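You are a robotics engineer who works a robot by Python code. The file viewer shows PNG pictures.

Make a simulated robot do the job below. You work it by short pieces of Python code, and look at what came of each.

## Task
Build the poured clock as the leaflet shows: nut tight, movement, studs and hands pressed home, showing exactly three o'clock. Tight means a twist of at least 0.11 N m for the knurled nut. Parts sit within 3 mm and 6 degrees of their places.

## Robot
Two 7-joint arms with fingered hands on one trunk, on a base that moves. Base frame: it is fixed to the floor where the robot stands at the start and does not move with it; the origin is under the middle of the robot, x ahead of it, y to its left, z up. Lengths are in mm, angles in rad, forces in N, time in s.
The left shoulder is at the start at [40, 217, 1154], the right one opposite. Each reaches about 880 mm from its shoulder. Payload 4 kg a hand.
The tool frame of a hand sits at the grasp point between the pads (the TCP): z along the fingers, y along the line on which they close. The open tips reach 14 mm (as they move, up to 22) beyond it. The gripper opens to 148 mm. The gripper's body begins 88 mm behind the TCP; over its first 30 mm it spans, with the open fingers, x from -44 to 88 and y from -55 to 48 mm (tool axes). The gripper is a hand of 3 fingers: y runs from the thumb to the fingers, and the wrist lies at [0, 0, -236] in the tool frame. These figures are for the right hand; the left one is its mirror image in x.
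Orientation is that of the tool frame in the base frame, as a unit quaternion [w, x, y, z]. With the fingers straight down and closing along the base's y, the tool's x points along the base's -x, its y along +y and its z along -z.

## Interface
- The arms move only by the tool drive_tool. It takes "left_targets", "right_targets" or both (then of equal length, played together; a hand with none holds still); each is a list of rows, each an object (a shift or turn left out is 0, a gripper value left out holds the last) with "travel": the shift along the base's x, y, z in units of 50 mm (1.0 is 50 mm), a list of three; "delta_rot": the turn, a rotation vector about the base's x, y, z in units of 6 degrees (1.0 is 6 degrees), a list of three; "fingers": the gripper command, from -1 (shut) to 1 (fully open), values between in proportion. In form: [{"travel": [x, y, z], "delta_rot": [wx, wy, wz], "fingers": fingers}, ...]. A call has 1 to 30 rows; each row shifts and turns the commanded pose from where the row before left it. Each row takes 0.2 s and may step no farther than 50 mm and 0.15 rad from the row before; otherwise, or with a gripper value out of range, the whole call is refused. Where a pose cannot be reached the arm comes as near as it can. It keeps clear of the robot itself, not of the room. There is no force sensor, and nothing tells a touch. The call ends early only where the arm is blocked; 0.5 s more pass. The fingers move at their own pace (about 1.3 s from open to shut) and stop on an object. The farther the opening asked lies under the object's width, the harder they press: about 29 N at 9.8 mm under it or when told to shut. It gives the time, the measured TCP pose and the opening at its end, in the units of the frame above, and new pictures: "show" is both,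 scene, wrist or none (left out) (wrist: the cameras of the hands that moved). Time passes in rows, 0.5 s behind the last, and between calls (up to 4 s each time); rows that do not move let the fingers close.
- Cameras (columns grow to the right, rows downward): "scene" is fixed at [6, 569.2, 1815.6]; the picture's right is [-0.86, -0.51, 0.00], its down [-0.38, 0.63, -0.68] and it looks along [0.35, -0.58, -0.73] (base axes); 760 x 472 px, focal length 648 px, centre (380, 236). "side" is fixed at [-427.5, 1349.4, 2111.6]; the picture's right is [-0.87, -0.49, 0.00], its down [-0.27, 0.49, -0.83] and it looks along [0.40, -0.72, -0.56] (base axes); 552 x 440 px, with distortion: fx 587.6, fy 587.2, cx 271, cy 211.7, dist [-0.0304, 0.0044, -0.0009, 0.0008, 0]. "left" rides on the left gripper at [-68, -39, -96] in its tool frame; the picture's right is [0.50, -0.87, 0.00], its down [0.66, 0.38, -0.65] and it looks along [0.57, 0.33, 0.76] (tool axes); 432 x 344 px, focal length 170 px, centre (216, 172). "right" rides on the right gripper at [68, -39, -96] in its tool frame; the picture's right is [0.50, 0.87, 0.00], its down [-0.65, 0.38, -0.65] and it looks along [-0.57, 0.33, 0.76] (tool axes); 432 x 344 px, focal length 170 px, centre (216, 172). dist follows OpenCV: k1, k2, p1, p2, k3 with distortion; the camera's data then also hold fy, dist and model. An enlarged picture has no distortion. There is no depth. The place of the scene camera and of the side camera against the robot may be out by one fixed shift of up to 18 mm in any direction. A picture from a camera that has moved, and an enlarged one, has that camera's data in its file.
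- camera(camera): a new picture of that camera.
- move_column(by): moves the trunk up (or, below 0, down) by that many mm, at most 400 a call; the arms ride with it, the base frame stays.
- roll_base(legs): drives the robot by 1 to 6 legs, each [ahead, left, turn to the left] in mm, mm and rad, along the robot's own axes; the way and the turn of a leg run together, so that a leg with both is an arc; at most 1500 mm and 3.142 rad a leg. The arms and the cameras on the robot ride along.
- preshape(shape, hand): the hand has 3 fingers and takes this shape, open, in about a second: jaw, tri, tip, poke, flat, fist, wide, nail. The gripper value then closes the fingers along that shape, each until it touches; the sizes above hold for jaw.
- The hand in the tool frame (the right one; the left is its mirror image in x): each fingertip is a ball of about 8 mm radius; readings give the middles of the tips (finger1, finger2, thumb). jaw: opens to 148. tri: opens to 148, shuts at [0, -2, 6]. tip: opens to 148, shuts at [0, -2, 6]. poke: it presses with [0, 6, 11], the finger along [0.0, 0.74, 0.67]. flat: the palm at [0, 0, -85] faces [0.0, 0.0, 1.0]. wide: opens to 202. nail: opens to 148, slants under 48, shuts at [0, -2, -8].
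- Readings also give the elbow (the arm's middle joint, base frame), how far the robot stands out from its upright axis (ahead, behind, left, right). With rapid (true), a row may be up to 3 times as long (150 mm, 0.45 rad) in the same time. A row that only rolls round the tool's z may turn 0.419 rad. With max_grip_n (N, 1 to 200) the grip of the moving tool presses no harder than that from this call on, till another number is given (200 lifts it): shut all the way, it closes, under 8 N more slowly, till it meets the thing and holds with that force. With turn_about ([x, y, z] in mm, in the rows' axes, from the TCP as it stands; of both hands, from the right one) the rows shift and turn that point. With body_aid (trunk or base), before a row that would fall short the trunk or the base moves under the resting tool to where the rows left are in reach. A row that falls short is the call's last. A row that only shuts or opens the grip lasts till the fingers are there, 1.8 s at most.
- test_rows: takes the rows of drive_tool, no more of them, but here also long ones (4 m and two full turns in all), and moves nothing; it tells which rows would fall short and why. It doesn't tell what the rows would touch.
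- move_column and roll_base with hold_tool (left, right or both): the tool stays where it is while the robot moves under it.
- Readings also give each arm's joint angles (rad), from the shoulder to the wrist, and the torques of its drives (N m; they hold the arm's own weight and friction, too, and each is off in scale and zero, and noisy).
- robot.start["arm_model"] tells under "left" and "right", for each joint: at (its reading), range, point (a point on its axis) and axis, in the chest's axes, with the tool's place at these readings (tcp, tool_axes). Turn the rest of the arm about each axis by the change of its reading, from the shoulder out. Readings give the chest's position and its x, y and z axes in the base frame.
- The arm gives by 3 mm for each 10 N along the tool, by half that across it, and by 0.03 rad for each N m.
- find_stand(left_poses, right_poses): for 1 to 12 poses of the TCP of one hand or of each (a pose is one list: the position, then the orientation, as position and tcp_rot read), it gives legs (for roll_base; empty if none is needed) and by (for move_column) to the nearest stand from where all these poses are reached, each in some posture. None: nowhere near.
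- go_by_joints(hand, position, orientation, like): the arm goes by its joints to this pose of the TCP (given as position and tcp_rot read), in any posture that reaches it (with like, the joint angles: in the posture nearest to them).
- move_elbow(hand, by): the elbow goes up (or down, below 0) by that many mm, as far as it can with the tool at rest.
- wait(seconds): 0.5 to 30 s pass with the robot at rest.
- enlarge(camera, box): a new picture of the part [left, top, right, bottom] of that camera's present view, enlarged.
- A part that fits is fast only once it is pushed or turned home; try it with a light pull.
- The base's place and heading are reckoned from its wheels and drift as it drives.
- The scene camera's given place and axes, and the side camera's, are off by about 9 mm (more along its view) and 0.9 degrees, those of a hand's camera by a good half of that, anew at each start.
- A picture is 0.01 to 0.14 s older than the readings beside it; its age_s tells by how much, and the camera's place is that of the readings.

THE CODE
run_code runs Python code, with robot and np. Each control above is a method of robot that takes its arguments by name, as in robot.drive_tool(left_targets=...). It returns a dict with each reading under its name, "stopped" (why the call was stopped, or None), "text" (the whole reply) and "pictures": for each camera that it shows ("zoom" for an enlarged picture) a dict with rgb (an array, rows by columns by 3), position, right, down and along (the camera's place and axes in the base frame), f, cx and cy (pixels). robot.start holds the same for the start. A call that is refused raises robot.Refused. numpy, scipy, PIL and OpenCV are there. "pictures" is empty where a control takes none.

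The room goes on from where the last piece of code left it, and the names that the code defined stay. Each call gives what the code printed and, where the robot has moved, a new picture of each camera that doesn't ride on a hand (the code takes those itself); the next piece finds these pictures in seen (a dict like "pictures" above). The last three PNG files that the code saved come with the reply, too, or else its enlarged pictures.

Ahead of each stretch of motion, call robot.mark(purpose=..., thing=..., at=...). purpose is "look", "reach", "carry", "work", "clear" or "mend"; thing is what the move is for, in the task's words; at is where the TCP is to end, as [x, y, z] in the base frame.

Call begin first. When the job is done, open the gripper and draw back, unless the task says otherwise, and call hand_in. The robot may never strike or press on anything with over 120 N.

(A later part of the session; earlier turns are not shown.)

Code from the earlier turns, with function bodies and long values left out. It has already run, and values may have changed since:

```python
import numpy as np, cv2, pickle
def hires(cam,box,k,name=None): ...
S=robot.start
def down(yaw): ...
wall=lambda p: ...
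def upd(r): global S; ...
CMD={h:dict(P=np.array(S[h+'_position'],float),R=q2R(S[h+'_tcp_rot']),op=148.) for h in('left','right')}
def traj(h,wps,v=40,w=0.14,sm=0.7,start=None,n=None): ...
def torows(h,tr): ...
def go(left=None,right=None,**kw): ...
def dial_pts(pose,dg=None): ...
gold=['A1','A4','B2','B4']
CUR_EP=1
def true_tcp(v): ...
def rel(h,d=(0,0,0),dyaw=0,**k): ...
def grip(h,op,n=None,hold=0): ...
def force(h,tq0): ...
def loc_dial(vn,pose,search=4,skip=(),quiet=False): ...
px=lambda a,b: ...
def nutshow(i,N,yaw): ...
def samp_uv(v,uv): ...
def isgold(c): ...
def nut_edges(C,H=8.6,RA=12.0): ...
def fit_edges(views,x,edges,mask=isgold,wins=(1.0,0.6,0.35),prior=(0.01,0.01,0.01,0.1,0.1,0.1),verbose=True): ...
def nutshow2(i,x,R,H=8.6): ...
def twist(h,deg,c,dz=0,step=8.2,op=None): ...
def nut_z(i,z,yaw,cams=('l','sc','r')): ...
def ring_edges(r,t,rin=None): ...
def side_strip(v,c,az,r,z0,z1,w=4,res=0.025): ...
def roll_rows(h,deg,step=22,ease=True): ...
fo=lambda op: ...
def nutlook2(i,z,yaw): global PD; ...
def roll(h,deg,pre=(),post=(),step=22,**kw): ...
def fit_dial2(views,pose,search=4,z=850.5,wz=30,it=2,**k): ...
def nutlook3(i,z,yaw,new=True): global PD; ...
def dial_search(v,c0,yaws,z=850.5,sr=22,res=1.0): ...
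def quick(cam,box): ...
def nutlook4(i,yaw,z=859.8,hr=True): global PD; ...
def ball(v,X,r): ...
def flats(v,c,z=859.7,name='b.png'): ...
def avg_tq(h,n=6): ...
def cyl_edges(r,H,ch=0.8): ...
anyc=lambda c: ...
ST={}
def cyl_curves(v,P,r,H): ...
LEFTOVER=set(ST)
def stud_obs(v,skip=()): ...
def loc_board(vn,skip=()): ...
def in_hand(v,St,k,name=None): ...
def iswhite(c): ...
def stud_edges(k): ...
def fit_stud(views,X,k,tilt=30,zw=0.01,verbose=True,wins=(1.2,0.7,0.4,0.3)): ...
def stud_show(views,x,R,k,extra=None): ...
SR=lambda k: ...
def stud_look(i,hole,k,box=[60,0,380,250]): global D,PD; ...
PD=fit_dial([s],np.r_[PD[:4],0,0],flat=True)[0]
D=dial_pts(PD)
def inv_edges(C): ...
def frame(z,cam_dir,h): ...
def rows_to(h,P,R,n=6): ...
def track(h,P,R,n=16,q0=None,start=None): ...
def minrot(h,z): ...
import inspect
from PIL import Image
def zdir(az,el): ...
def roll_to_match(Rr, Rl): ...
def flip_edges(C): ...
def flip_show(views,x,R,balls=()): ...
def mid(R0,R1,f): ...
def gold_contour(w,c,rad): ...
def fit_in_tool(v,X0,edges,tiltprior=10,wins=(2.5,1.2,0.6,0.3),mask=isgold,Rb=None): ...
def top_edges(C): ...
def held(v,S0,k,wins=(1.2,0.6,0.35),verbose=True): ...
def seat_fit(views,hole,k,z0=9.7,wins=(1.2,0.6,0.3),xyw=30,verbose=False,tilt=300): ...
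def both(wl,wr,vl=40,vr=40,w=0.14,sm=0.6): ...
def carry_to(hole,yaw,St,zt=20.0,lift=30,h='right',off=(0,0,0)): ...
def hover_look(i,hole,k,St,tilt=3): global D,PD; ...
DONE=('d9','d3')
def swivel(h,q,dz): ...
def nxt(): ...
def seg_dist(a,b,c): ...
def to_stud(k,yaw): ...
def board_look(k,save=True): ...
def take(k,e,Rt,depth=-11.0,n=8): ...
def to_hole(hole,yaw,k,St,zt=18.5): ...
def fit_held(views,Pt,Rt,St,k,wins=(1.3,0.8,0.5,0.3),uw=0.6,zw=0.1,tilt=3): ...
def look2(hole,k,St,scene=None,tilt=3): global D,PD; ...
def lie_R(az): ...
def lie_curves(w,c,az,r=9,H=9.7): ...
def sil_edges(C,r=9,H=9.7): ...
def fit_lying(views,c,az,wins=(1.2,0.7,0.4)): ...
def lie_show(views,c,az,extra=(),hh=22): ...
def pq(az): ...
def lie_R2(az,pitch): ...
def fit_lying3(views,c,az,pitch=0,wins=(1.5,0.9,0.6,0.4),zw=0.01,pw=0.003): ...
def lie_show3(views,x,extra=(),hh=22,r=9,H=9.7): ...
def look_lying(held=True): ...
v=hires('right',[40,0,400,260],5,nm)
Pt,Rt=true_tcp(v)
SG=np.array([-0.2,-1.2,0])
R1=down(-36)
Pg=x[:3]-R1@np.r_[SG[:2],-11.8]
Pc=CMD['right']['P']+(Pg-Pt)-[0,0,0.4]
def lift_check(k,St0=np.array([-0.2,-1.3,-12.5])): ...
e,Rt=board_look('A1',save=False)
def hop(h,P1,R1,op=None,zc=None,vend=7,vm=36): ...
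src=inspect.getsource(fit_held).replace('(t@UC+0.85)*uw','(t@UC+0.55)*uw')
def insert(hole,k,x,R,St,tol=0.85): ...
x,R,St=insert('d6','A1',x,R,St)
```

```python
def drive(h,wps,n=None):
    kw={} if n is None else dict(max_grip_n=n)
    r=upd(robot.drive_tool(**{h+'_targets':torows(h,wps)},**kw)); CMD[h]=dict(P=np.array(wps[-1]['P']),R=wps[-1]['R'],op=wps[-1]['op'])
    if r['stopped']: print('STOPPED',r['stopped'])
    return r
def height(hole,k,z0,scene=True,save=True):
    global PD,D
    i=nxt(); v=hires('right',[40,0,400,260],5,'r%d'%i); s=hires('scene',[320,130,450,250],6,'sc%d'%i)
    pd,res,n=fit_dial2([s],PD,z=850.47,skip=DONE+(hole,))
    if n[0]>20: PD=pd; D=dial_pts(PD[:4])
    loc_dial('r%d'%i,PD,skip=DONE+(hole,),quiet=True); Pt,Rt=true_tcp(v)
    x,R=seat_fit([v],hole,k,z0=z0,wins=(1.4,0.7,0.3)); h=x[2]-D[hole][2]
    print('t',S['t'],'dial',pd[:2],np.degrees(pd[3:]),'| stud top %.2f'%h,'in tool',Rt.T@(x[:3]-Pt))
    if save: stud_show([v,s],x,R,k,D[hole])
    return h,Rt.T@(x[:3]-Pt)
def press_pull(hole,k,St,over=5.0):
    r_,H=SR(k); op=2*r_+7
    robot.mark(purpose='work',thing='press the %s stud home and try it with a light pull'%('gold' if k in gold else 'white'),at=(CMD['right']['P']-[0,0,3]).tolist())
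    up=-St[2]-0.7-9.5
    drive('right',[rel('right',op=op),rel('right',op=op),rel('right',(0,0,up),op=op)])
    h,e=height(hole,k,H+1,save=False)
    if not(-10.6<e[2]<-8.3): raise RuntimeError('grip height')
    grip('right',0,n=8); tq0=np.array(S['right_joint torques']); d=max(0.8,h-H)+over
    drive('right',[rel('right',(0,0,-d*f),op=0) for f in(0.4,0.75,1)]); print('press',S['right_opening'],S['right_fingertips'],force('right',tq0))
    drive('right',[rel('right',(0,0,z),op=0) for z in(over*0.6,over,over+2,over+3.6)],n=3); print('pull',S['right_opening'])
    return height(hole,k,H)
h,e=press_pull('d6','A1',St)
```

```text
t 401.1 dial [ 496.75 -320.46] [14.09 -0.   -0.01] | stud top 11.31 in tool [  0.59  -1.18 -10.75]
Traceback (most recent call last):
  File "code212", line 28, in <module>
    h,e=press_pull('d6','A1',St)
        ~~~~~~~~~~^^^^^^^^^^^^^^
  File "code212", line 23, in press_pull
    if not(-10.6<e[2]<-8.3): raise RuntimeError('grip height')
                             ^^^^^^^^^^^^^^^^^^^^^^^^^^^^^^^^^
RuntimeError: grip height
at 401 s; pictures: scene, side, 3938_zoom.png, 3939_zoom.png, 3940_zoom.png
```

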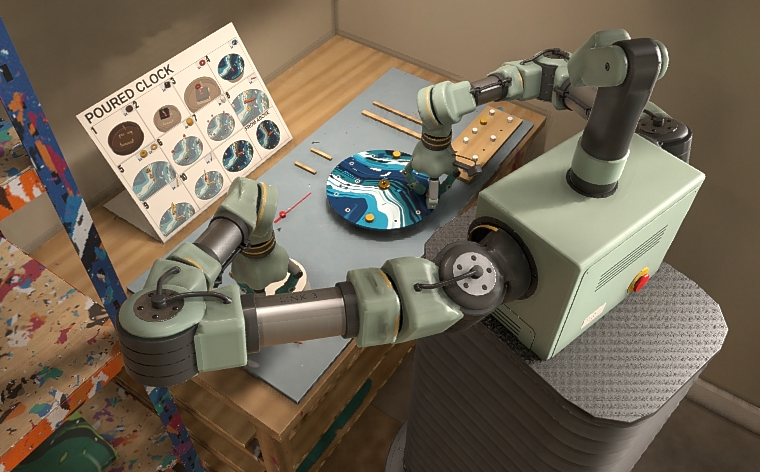

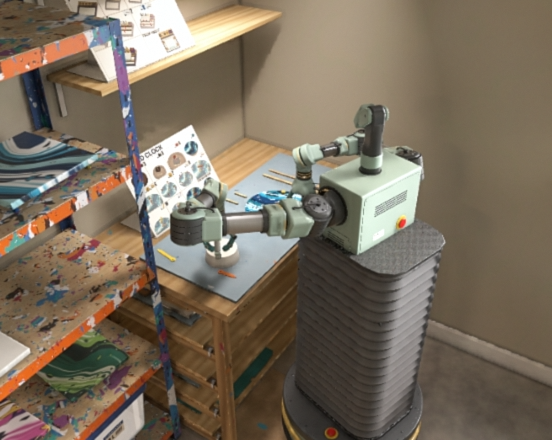

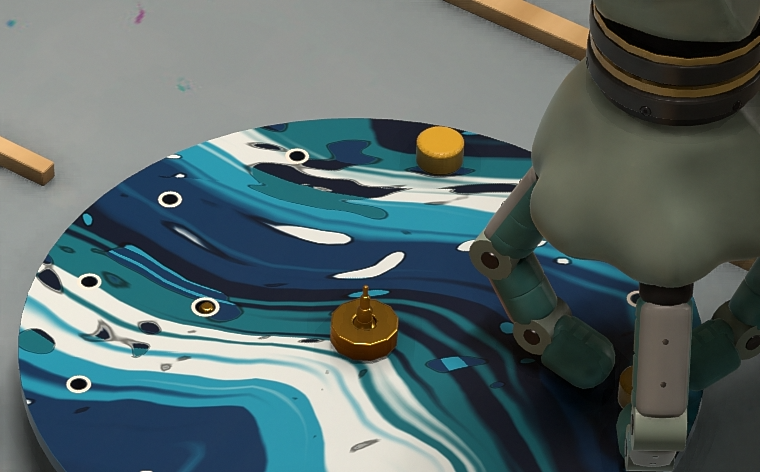

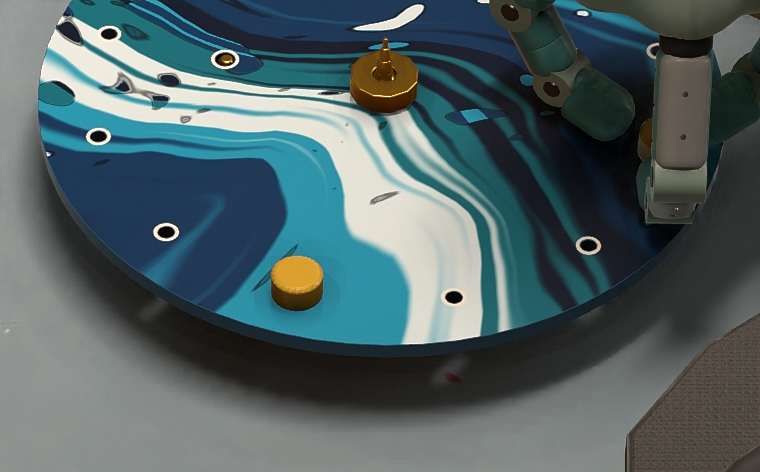

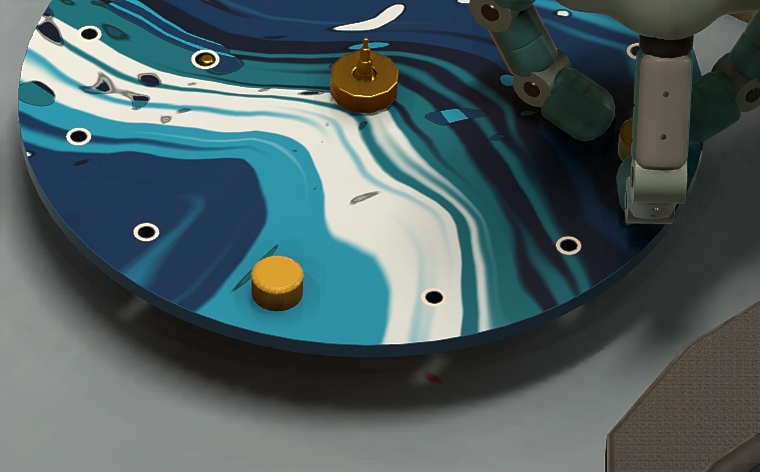

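```python
def press2(hole,k,h,over=5.0):
    H=SR(k)[1]
    grip('right',0,n=8); tq0=np.array(S['right_joint torques']); d=max(0.8,h-H)+over
    drive('right',[rel('right',(0,0,-d*f),op=0) for f in(0.4,0.75,1)]); print('press',S['right_opening'],S['right_fingertips'],force('right',tq0))
    drive('right',[rel('right',(0,0,z),op=0) for z in(over*0.6,over,over+2,over+3.6)],n=3); print('pull',S['right_opening'])
    return height(hole,k,H)
def press_pull(hole,k,St,over=5.0):
    r_,H=SR(k); op=2*r_+7
    robot.mark(purpose='work',thing='press the %s stud home and try it with a light pull'%('gold' if k in gold else 'white'),at=(CMD['right']['P']-[0,0,3]).tolist())
    up=-St[2]+0.5-9.4
    drive('right',[rel('right',op=op),rel('right',op=op),rel('right',(0,0,up),op=op)])
    h,e=height(hole,k,H+1.5,save=False)
    if not(-10.3<e[2]<-8.0): drive('right',[rel('right',(0,0,-e[2]-9.3),op=op)])
    return press2(hole,k,h,over)
drive('right',[rel('right',(0,0,1.5),op=CMD['right']['op'])])
h,e=press2('d6','A1',11.3)
```

```text
press 14.9 [[13.4, 6.8, -8.5], [-11.4, 5.8, -10.3], [-0.5, -14.7, -9.1]] [-0.66  0.11  9.3 ]
pull 13.8
t 405.1 dial [ 496.8  -320.44] [13.97 -0.01  0.05] | stud top 9.56 in tool [ 0.59 -0.4  -6.04]
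at 405 s; pictures: scene, side, a.png
```

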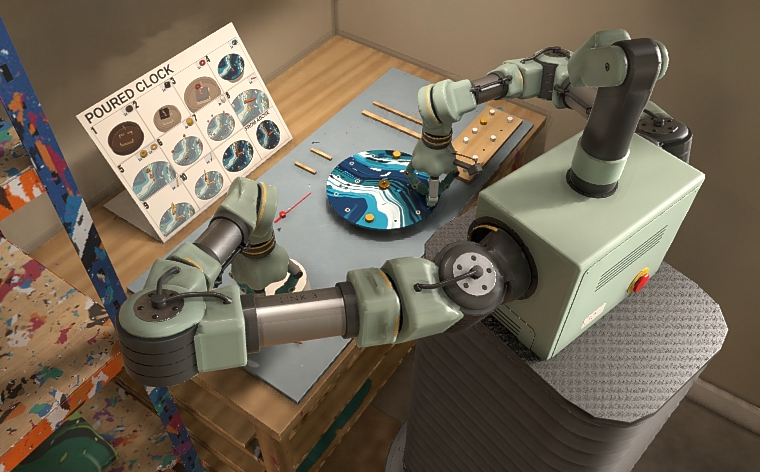

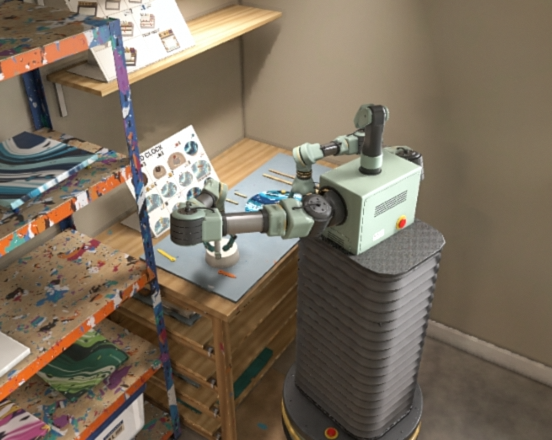

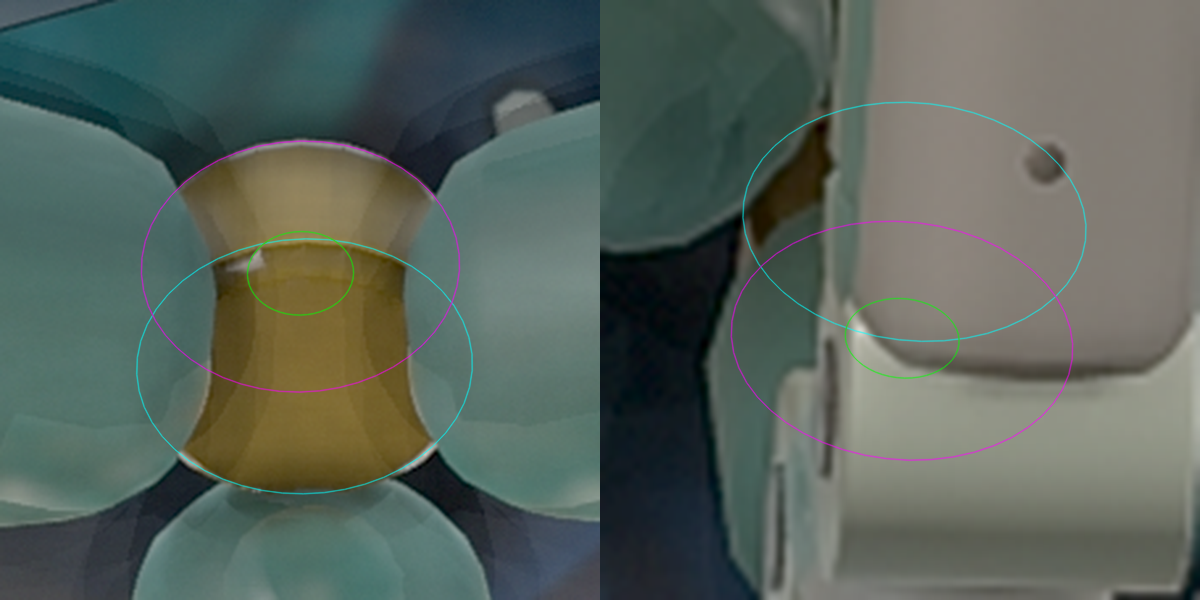

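```python
DONE=('d9','d3','d6')
def hop(h,P1,R1,op=None,zc=None,vend=7,vm=36):
    c=CMD[h]; o={} if op is None else dict(op=op)
    if zc is None: zc=892. if seg_dist(c['P'],P1,PD)<62 else 875.
    dxy=(P1-c['P'])[:2]; u=np.r_[dxy/np.linalg.norm(dxy),0]; w=[]
    if c['P'][2]<zc-14: w.append(dict(P=c['P']+[0,0,min(10,zc-c['P'][2]-8)],v=10))
    w+=[dict(P=np.r_[c['P'][:2],zc]+u*22,R=mid(c['R'],R1,0.1),v=22),dict(P=np.r_[P1[:2],zc if P1[2]>850 else min(zc,868)]-u*14,R=mid(c['R'],R1,0.96),v=vm),dict(P=P1+[0,0,6],R=R1,v=15),dict(P=P1,v=vend)]
    t=traj(h,w,sm=0.6)
    if op is not None:
        t=[dict(c)]+t
        for a in t: a['op']=op
    return t
def to_stud(k,yaw):
    R1=down(yaw); P1=np.r_[(ST[k]-R1@SG)[:2],837.5]+[0.6,-0.3,0]
    robot.mark(purpose='reach',thing=('gold' if k in gold else 'white')+' stud',at=(P1-[0,0,14]).tolist())
    r=go(right=hop('right',P1,R1,op=2*SR(k)[0]+13)); print('t',S['t'],'elbow-wall',round(wall(np.array(S['right_elbow']))),S['right_opening'])
    return board_look(k,save=False)
def take(k,e,Rt,depth=-11.6):
    d=0.75*(Rt@(e-np.r_[SG[:2],e[2]])); dz=-(e[2]-depth+0.4)
    r=go(right=traj('right',[rel('right',(d[0],d[1],-3.5)),rel('right',(d[0],d[1],dz))],v=5.5,sm=0.45))
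    e2,Rt=board_look(k,save=False)
    if e2[2]>depth+0.65 or e2[2]<depth-1.0 or np.linalg.norm((e2-SG)[:2])>1.7:
        d=Rt@(e2-np.r_[SG[:2],depth]); r=go(right=[rel('right',d*[0.7,0.7,1],op=CMD['right']['op'])]); e2,Rt=board_look(k,save=False)
    return lift_check(k)
e,Rt=to_stud('A4',-34)
St,tl=take('A4',e,Rt)
```

```text
t 409.6 elbow-wall 134 29.8
r121 e [ 0.26 -0.18 -0.38 -0.5  -1.28 -0.89] {'m20': 0.02, 'm21': 0.04, 'A4': 0.34, 'B5': 0.09, 'B3': 0.17}
tcp [ 416.86 -671.07  839.4 ] cmd [ 416.2  -671.24  837.5 ] stud-grid [ 0.45 -0.26] in tool [ 0.4  -1.8   3.98]
r122 e [-0.98  0.14 -0.65 -0.18 -0.74  0.22] {'m20': 0.03, 'A4': 0.28, 'B5': 0.09, 'B3': 0.07}
tcp [ 416.81 -670.95  822.99] cmd [ 415.57 -671.37  821.52] stud-grid [ 0.38 -0.2 ] in tool [  0.38  -1.73 -12.43]
t 413.0 held 15.7 [[12.2, 6.9, -9.2], [-12.8, 7.7, -9.4], [-0.2, -15.3, -9.1]]
in tool [  0.08  -1.24 -13.97] tilt 1.4 [61]
at 413 s; pictures: scene, side, a.png
```

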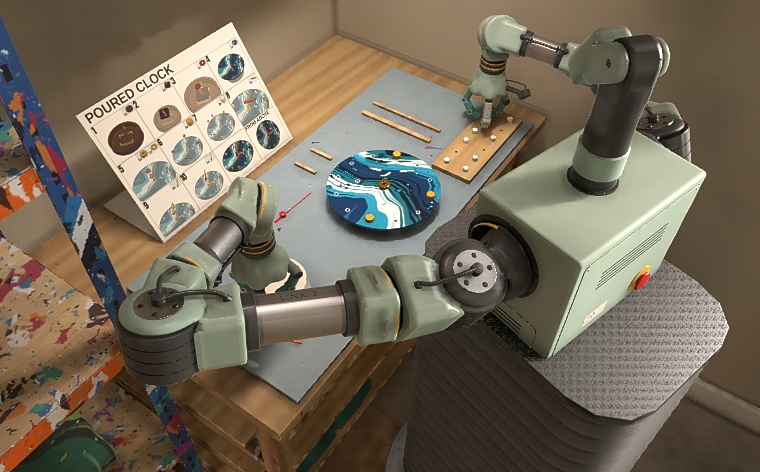

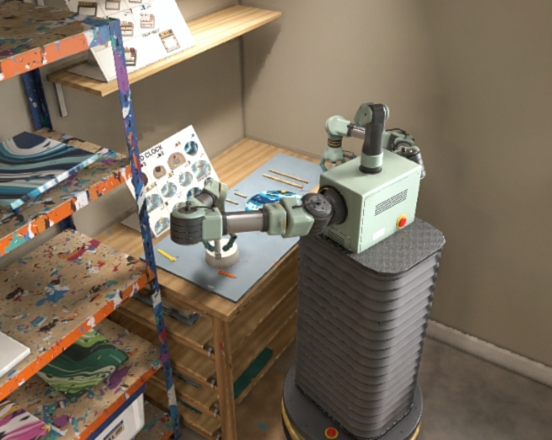

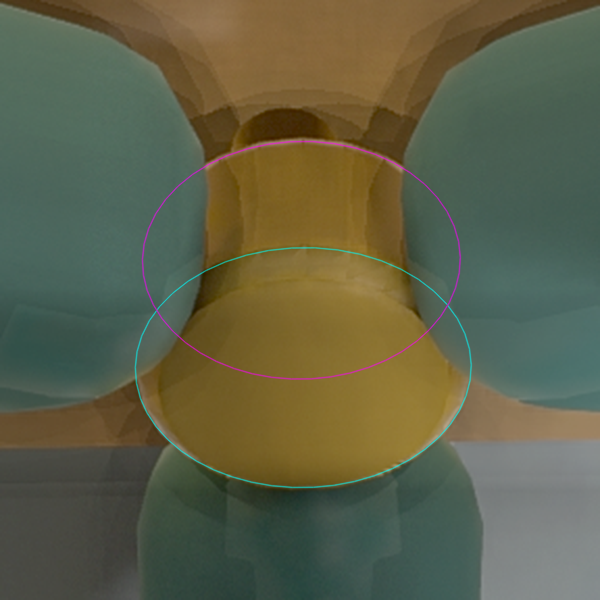

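```python
exec(inspect.getsource(insert).replace("dz=-(top-(H+1.7))","dz=-(top-max(H+1.7,-St[2]-1.6))"))
DOFF=np.array([1.0,-0.7,-1.4])
x,R,St=to_hole('d12',-20,'A4',St,zt=18.0)
x,R,St=insert('d12','A4',x,R,St)
```

```text
t 417.4 15.4 [[13.4, 5.9, -8.9], [-12.8, 6.8, -7.5], [-0.2, -15.3, -9.1]]
dial [ 496.77 -320.48  850.47] [13.98 -0.01 -0.  ] [47]
r124 n 16 med 0.08 max 0.47 e [-0.3   0.93 -0.67 -1.07  0.73  1.33]
cmd-true [ 0.23 -0.82 -0.64]
top-hole [ 0.69 -0.12 16.82] pin-hole [ 0.52 -0.03  4.12] tilt [0.41 0.74] in tool [  0.03  -1.49 -13.55] [48]
t 418.4 15.4
dial [ 496.71 -320.4   850.47] [14.    0.01 -0.  ] [45]
r125 n 14 med 0.11 max 0.43 e [-1.56  0.28 -0.03  2.07  0.69 -1.47]
cmd-true [ 1.16 -0.97 -0.5 ]
top-hole [-0.44 -0.12 11.86] pin-hole [-0.58 -0.01 -0.84] tilt [0.51 0.63] in tool [ -0.01  -1.5  -13.61] [52]
at 418 s; pictures: scene, side, a.png
```

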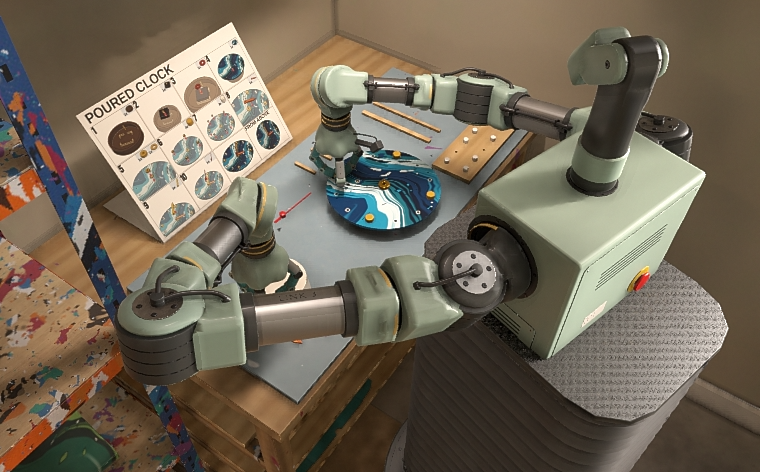

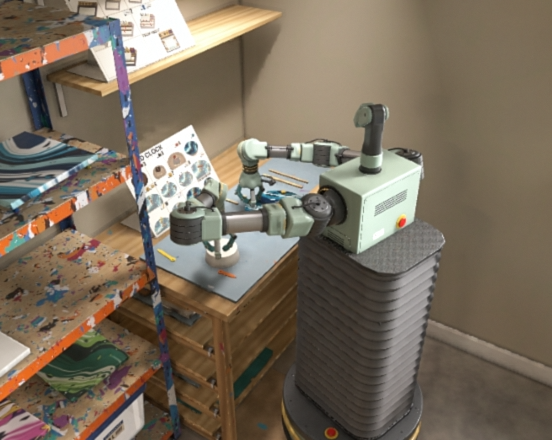

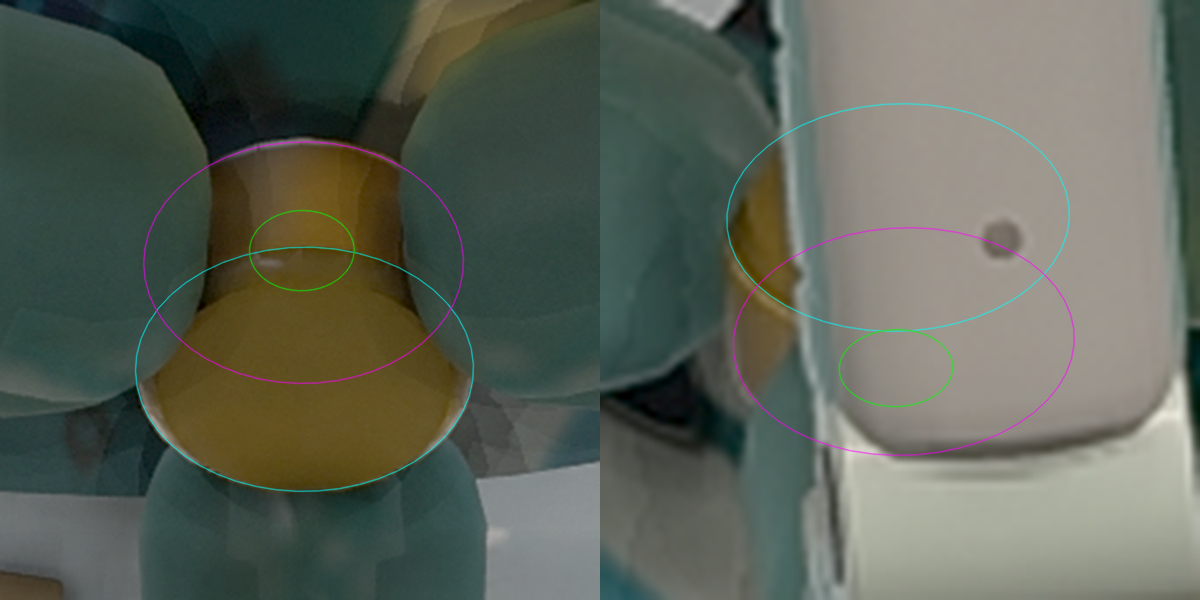

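```python
h,e=press_pull('d12','A4',St)
```

```text
t 420.1 dial [ 496.76 -320.5 ] [14.   -0.01 -0.01] | stud top 11.03 in tool [ 0.27 -1.75 -7.42]
press 15.6 [[12.4, 7.3, -9.2], [-11.7, 6.8, -10.6], [0.1, -14.6, -9.0]] [-3.91 -1.56  8.64]
pull 14.4
t 423.9 dial [ 496.74 -320.49] [14.02 -0.01 -0.03] | stud top 10.14 in tool [ 0.48 -0.8  -7.05]
at 424 s; pictures: scene, side, a.png
```

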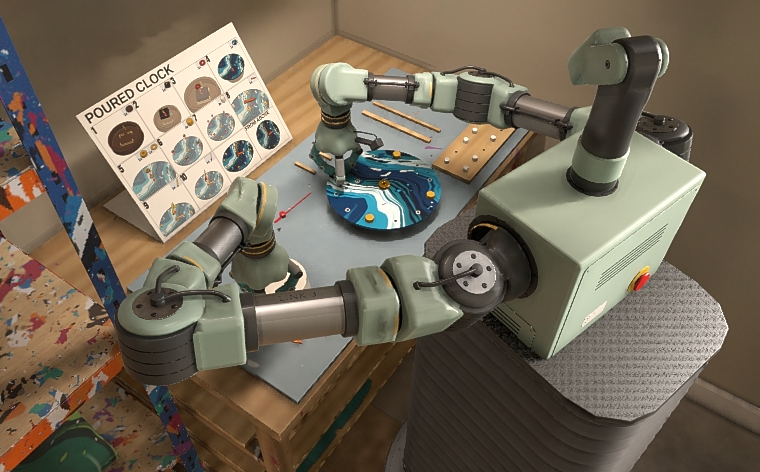

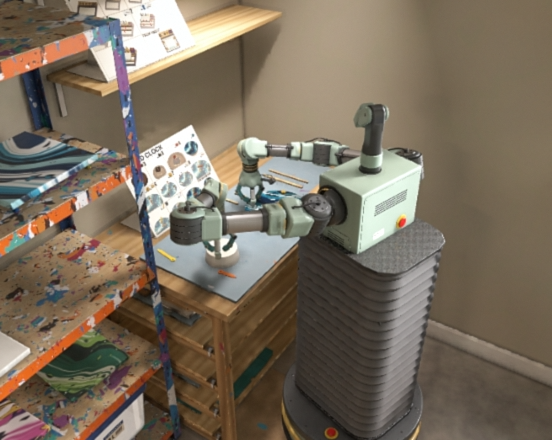

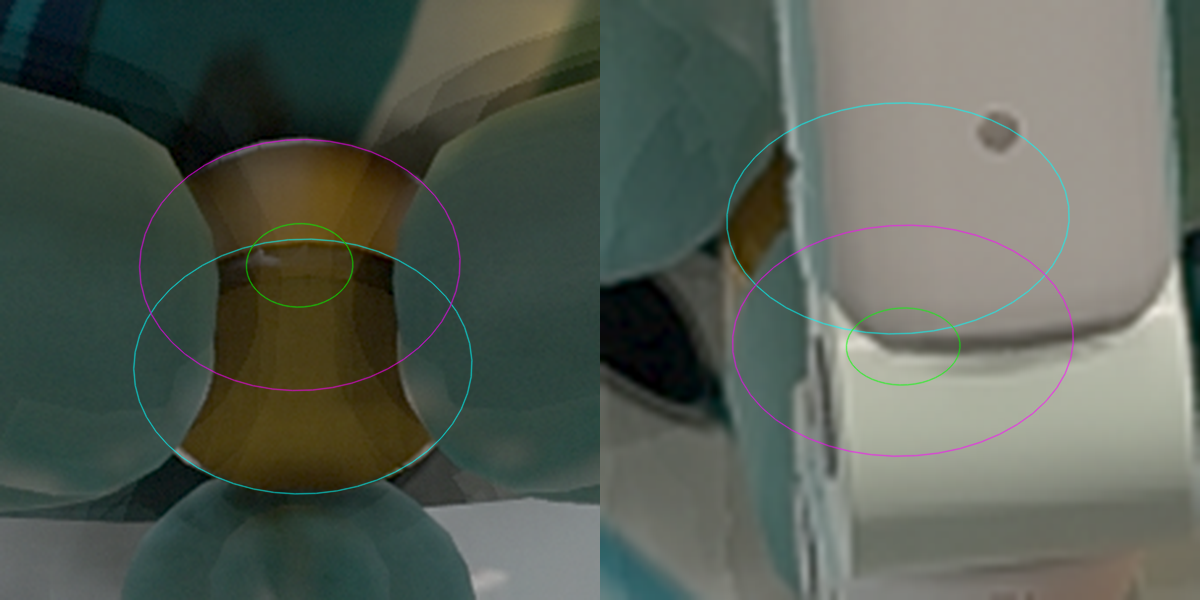

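```python
DONE=('d9','d3','d6','d12'); KIND={'d9':'A1','d3':'A1','d6':'A1','d12':'A1'}
exec(inspect.getsource(press_pull).replace("def press_pull(hole,k,St,over=5.0):","def press_pull(hole,k,St,top,over=5.0):").replace("up=-St[2]+0.5-9.4","up=-St[2]-max(0,top-H-1.45)-9.2").replace("-10.3<e[2]<-8.0","-10.4<e[2]<-7.9"))
def survey(save=True):
    global PD,D
    s=hires('scene',[320,130,450,250],6,'sv%d'%nxt())
    pd,res,n=fit_dial2([s],PD,z=850.47,skip=DONE); print('dial',pd[:3],np.degrees(pd[3:]),n)
    if n[0]>20: PD=pd; D=dial_pts(PD[:4])
    print({h:round(float(seat_fit([s],h,KIND[h],z0=SR(KIND[h])[1])[0][2]-850.47),2) for h in DONE})
    if save: Image.fromarray(s['rgb']).save('c.png')
e,Rt=to_stud('A0',-34); survey()
St,tl=take('A0',e,Rt,depth=-11.4)
```

```text
t 428.2 elbow-wall 163 25.3
r128 e [-0.96 -0.75 -1.87 -0.41 -1.64  1.67] {'m8': 0.13, 'm10': 0.11, 'm11': 0.83, 'm12': 0.23, 'm21': 0.32, 'B0': 0.14, 'B1': 0.03, 'A0': 0.16}
tcp [ 427.11 -492.06  836.67] cmd [ 427.96 -491.44  837.5 ] stud-grid [ 0.5 -0.1] in tool [-0.36 -0.11  1.27]
dial [ 496.77 -320.49  850.47] [14.   -0.01 -0.01] [52]
{'d9': 9.83, 'd3': 10.16, 'd6': 10.03, 'd12': 10.09}
r130 e [ 0.28 -0.2  -0.13 -0.03 -0.44  1.81] {'m8': 0.1, 'm10': 0.05, 'm21': 0.26, 'B0': 0.08, 'B1': 0.1, 'A0': 0.12}
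tcp [ 428.23 -491.47  824.58] cmd [ 428.51 -490.83  824.43] stud-grid [ 0.51 -0.11] in tool [  0.22  -1.23 -10.82]
t 432.4 held 10.5 [[11.1, 6.2, -8.2], [-10.9, 5.6, -8.2], [0.2, -12.9, -8.7]]
in tool [  0.06  -0.94 -12.66] tilt 2.6 [31]
at 432 s; pictures: scene, side, c.png, a.png
```

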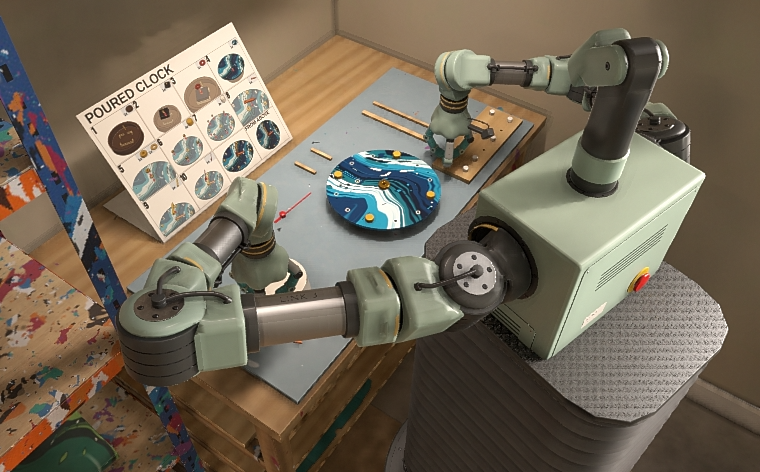

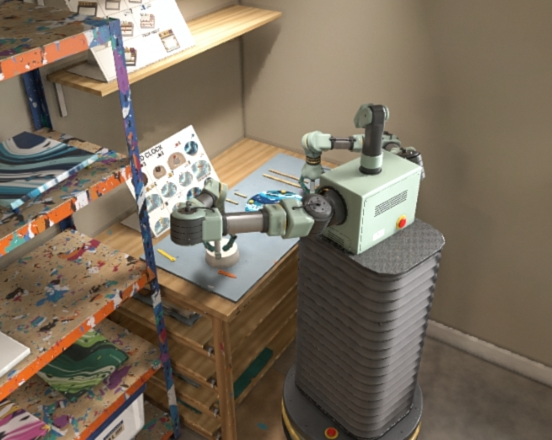

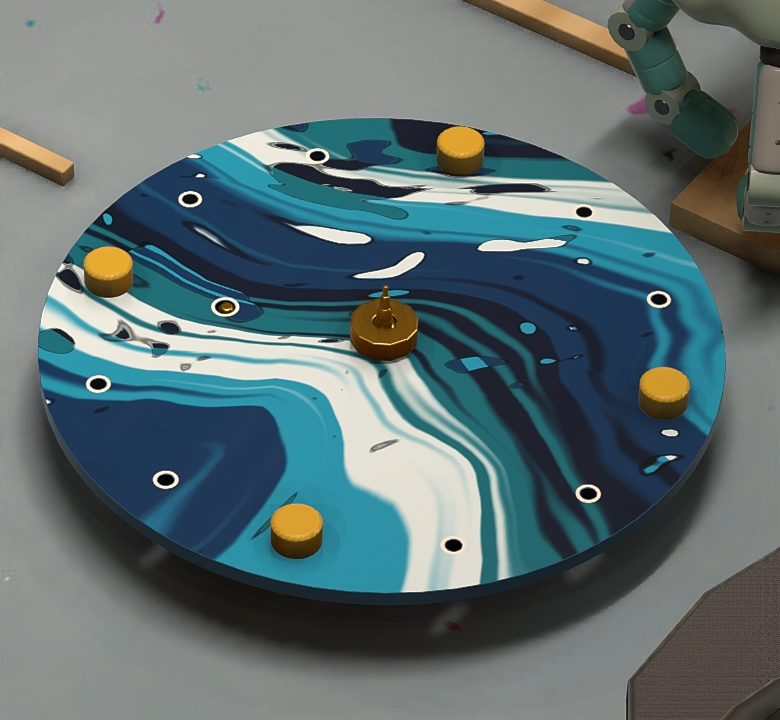

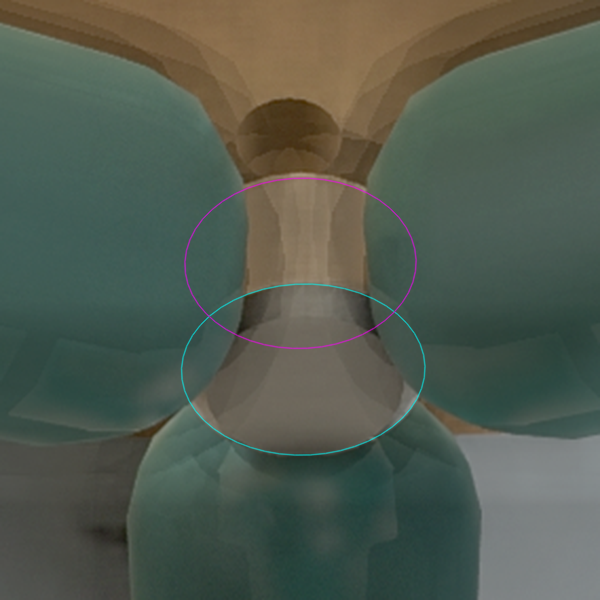

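```python
DOFF=np.array([0.6,-0.7,-1.0])
x,R,St=to_hole('d2',-22,'A0',St,zt=18.0)
x,R,St=insert('d2','A0',x,R,St)
```

```text
t 435.1 10.0 [[10.4, 4.8, -7.5], [-11.1, 5.1, -9.5], [0.2, -12.9, -8.7]]
dial [ 496.77 -320.49  850.47] [14.   -0.02 -0.01] [46]
r132 n 19 med 0.05 max 0.33 e [-0.85 -0.16 -0.18 -1.33 -0.    0.35]
cmd-true [-0.79 -0.41 -1.54]
top-hole [ 1.34 -0.49 18.29] pin-hole [ 1.3  -0.45  5.89] tilt [0.18 0.2 ] in tool [  0.02  -1.17 -12.41] [28]
dial [ 496.77 -320.49  850.47] [13.99 -0.02 -0.01] [46]
r133 n 20 med 0.08 max 0.56 e [-0.62  0.55  0.2  -0.48 -1.72  0.25]
cmd-true [-0.94 -0.5  -1.25]
top-hole [ 0.32 -0.01 15.91] pin-hole [0.24 0.02 3.51] tilt [0.1  0.39] in tool [  0.02  -1.18 -12.41] [34]
t 436.6 10.2
dial [ 496.77 -320.49  850.47] [14.02 -0.02 -0.02] [45]
r134 n 17 med 0.07 max 0.40 e [-0.55  0.66 -1.25 -1.03 -0.26 -0.33]
cmd-true [-0.55 -0.46 -1.6 ]
top-hole [-0.2  -0.2  11.45] pin-hole [-0.53 -0.15 -0.95] tilt [0.2  1.52] in tool [ -0.07  -1.26 -12.41] [35]
at 437 s; pictures: scene, side, a.png
```

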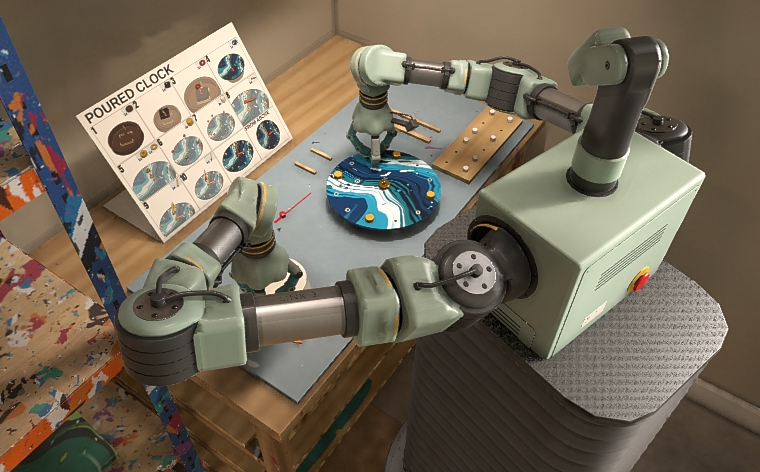

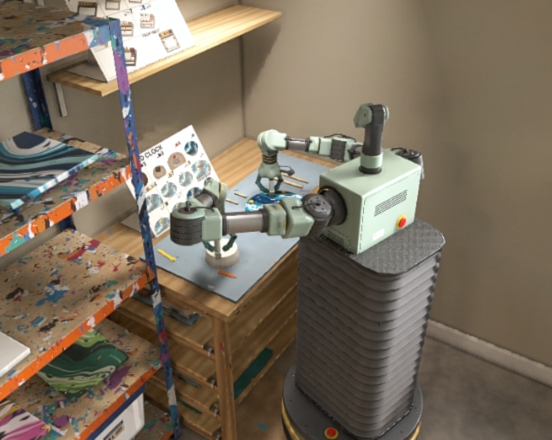

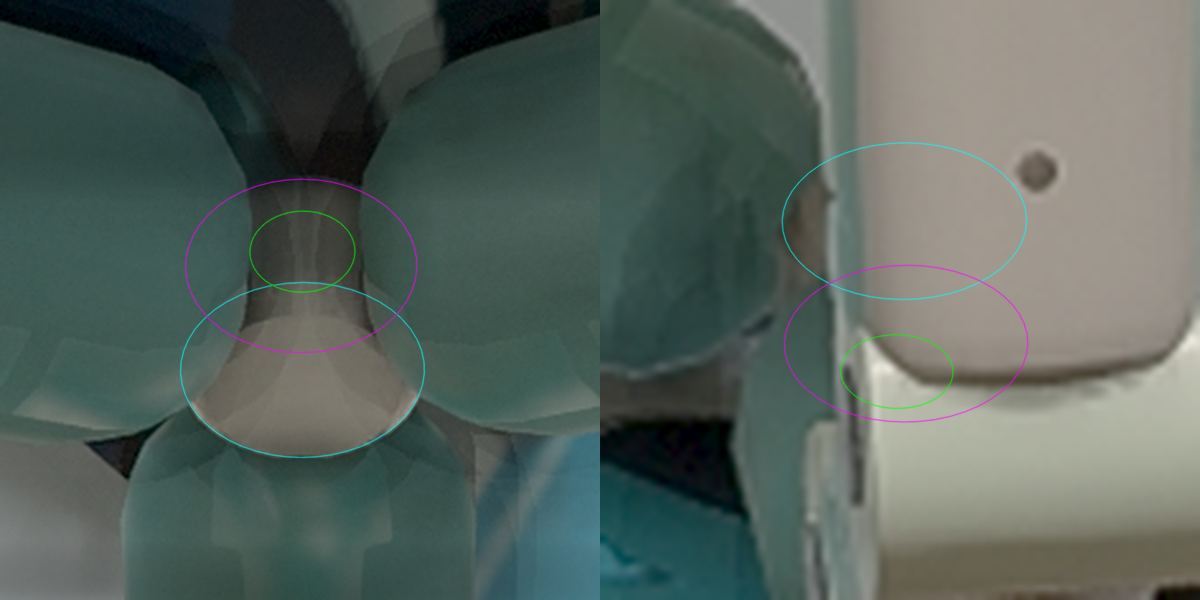

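```python
h,e=press_pull('d2','A0',St,x[2]-850.47)
```

```text
t 438.2 dial [ 496.77 -320.49] [14.02 -0.02 -0.02] | stud top 11.30 in tool [ -0.68  -0.83 -10.38]
press 11.3 [[9.5, 5.0, -9.0], [-10.5, 5.7, -9.1], [0.6, -12.8, -10.3]] [2.   0.91 4.94]
pull 10.6
t 442.2 dial [ 496.77 -320.53] [13.96  0.01 -0.01] | stud top 9.40 in tool [-0.57 -0.18 -7.39]
at 442 s; pictures: scene, side, a.png
```

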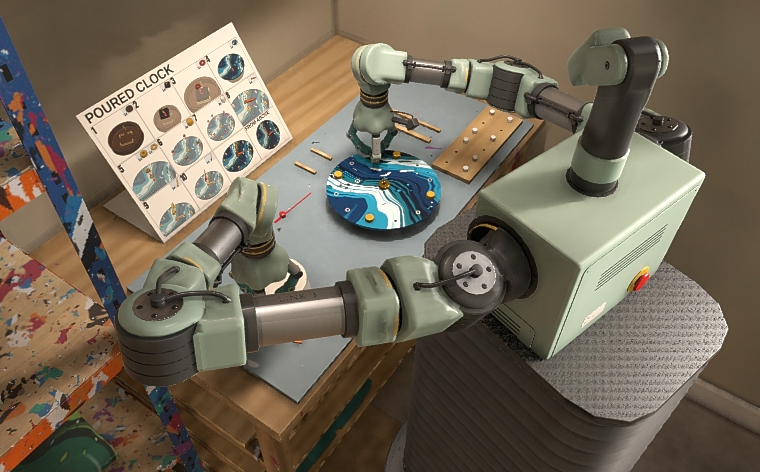

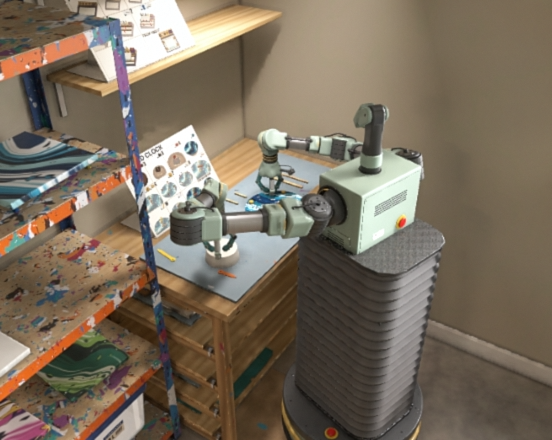

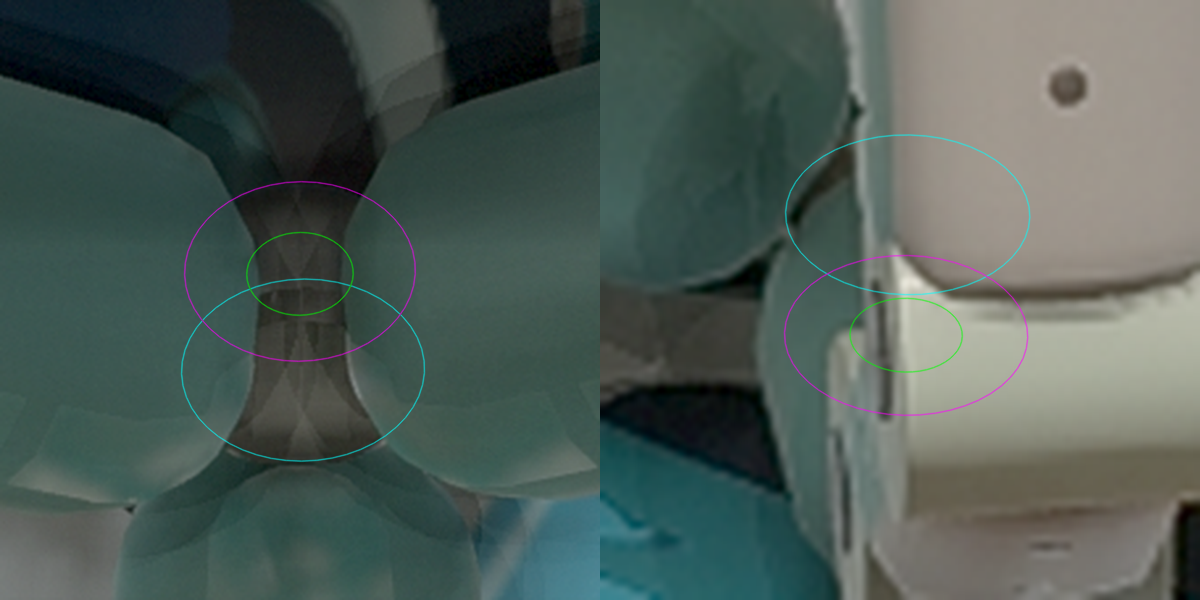

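```python
grip('right',26)
h,e=height('d2','A0',9.7)
```

```text
t 443.2 dial [ 496.77 -320.52] [14.02 -0.01 -0.02] | stud top 10.20 in tool [-0.63  0.86 -8.6 ]
at 443 s; pictures: scene, side, a.png
```

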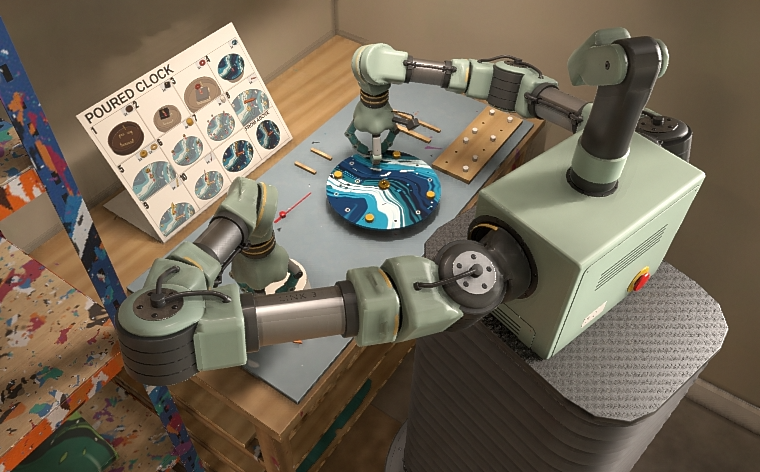

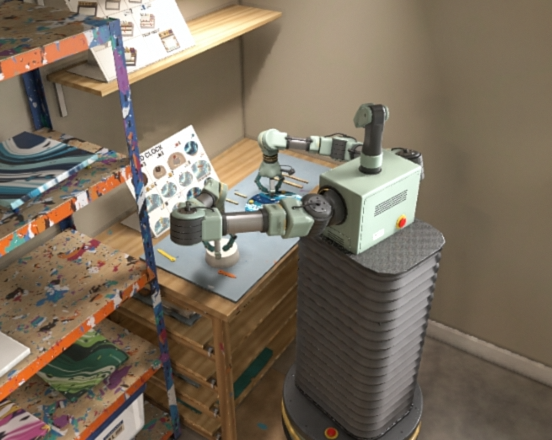

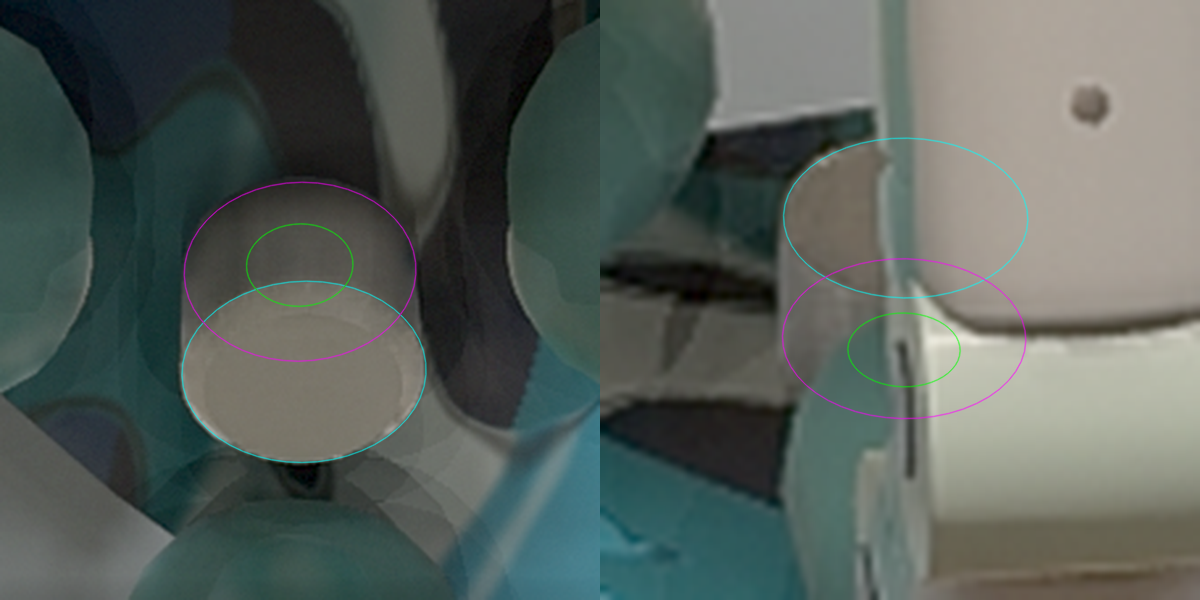

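```python
DONE+=('d2',); KIND['d2']='A0'
def SR(k): return (9.,9.7) if k in gold else (6.5,9.7)
def press2(hole,k,h,over=5.3):
    H=SR(k)[1]
    grip('right',0,n=8); tq0=np.array(S['right_joint torques']); d=max(0.9,h-10.0)+over
    drive('right',[rel('right',(0,0,-d*f),op=0) for f in(0.4,0.75,1)]); print('press',S['right_opening'],force('right',tq0))
    drive('right',[rel('right',(0,0,z),op=0) for z in(over*0.6,over,over+2,over+3.6)],n=3); print('pull',S['right_opening'])
    q=hires('right',[175,125,255,195],5); Image.fromarray((255*(q['rgb']/255.)**0.6).astype(np.uint8)).resize((640,560)).save('b.png')
    grip('right',26)
    return height(hole,k,H)
exec(inspect.getsource(press_pull).replace("over=5.0","over=5.3").replace("-9.2","-8.9")) if False else None
def press_pull(hole,k,St,top,over=5.3):
    r_,H=SR(k); op=2*r_+7
    robot.mark(purpose='work',thing='press the %s stud home and try it with a light pull'%('gold' if k in gold else 'white'),at=(CMD['right']['P']-[0,0,3]).tolist())
    up=-St[2]-max(0,top-11.2)-9.0
    drive('right',[rel('right',op=op),rel('right',op=op),rel('right',(0,0,up),op=op)])
    h,e=height(hole,k,11.2,save=False)
    if not(10.3<h<12.6): raise RuntimeError('odd height')
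    if not(-10.5<e[2]<-7.9): drive('right',[rel('right',(0,0,-e[2]-9.3),op=op)])
    return press2(hole,k,h,over)
def hop(h,P1,R1,op=None,zc=None,vend=7,vm=36):
    c=CMD[h]; o={} if op is None else dict(op=op)
    if zc is None: zc=892. if seg_dist(c['P'],P1,PD)<62 else 875.
    dxy=(P1-c['P'])[:2]; u=np.r_[dxy/np.linalg.norm(dxy),0]; w=[]
    if c['P'][2]<zc-14: w.append(dict(P=c['P']+[0,0,min(10,zc-c['P'][2]-8)],v=10))
    w+=[dict(P=np.r_[c['P'][:2],zc]+u*22,R=mid(c['R'],R1,0.1),v=22),dict(P=np.r_[P1[:2],zc if P1[2]>850 else min(zc,868)]-u*14,R=mid(c['R'],R1,0.96),v=vm),dict(P=P1+[0,0,6],R=R1,v=15),dict(P=P1,v=vend)]
    t=traj(h,w,sm=0.6)
    if op is not None:
        for a in t: a['op']=op
    return t
def fetch(k,yaw,hole,yaw2):
    e,Rt=to_stud(k,yaw); survey(save=True)
    St,tl=take(k,e,Rt,depth=-11.4)
    if not(9<S['right_opening']<12.5 and St[2]<-11.9 and tl<5): raise RuntimeError('bad hold')
    x,R,St=to_hole(hole,yaw2,k,St,zt=18.0)
    if not(9<S['right_opening']<12.5): raise RuntimeError('lost')
    return insert(hole,k,x,R,St)
x,R,St=fetch('A2',-34,'d7',-40)
```

```text
t 446.3 elbow-wall 142 25.4
r138 e [-0.02 -0.92  0.03 -1.4  -1.91  1.7 ] {'m10': 0.12, 'm11': 0.13, 'm12': 0.49, 'm20': 0.1, 'A2': 0.13, 'B0': 0.08, 'B1': 0.17, 'B3': 0.1}
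tcp [ 423.04 -582.84  838.13] cmd [ 422.08 -581.34  837.5 ] stud-grid [ 0.33 -0.14] in tool [ 1.77 -0.52  2.72]
dial [ 496.77 -320.51  850.47] [14.01 -0.01 -0.01] [51]
{'d9': 9.82, 'd3': 10.18, 'd6': 10.02, 'd12': 10.05, 'd2': 10.09}
r140 e [ 0.39 -1.11 -0.25 -0.4  -1.29 -0.49] {'m10': 0.06, 'm12': 0.08, 'm20': 0.1, 'A2': 0.19, 'B1': 0.18, 'B3': 0.06}
tcp [ 421.19 -580.81  823.68] cmd [ 421.13 -580.1   822.98] stud-grid [ 0.47 -0.19] in tool [ -1.11  -1.05 -11.73]
t 450.3 held 10.7 [[11.4, 5.5, -8.4], [-11.2, 6.3, -8.3], [-0.6, -13.5, -8.9]]
in tool [ -0.01  -1.1  -13.16] tilt 0.8 [38]
t 453.5 10.4 [[11.4, 5.5, -8.4], [-10.1, 4.6, -8.2], [-0.6, -13.5, -8.9]]
dial [ 496.78 -320.51  850.47] [14.02 -0.   -0.02] [35]
r142 n 13 med 0.04 max 1.02 e [-0.33 -0.97  0.32 -0.67  0.17 -1.71]
cmd-true [-0.22  0.06 -0.88]
top-hole [ 0.77 -0.76 17.63] pin-hole [ 0.95 -0.77  4.93] tilt [-0.06 -0.84] in tool [  0.09  -1.14 -12.9 ] [37]
dial [ 496.77 -320.5   850.47] [14.01 -0.01 -0.01] [35]
r143 n 13 med 0.03 max 0.58 e [-0.35 -0.05 -2.11 -0.8   1.88 -1.4 ]
cmd-true [ 0.37  0.44 -1.26]
top-hole [-0.61 -0.46 17.14] pin-hole [-1.07 -0.4   4.45] tilt [0.3 2.1] in tool [  0.04  -1.09 -13.17] [39]
t 455.7 10.4
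dial [ 496.77 -320.5   850.47] [14.01 -0.01 -0.01] [34]
r144 n 11 med 0.04 max 0.35 e [-1.    0.68 -0.47 -0.98 -0.21 -1.06]
cmd-true [ 0.37  0.1  -0.85]
top-hole [ 0.04  0.11 11.14] pin-hole [-0.4   0.17 -1.55] tilt [0.31 1.97] in tool [  0.03  -1.08 -13.15] [37]
at 456 s; pictures: scene, side, c.png, a.png
```

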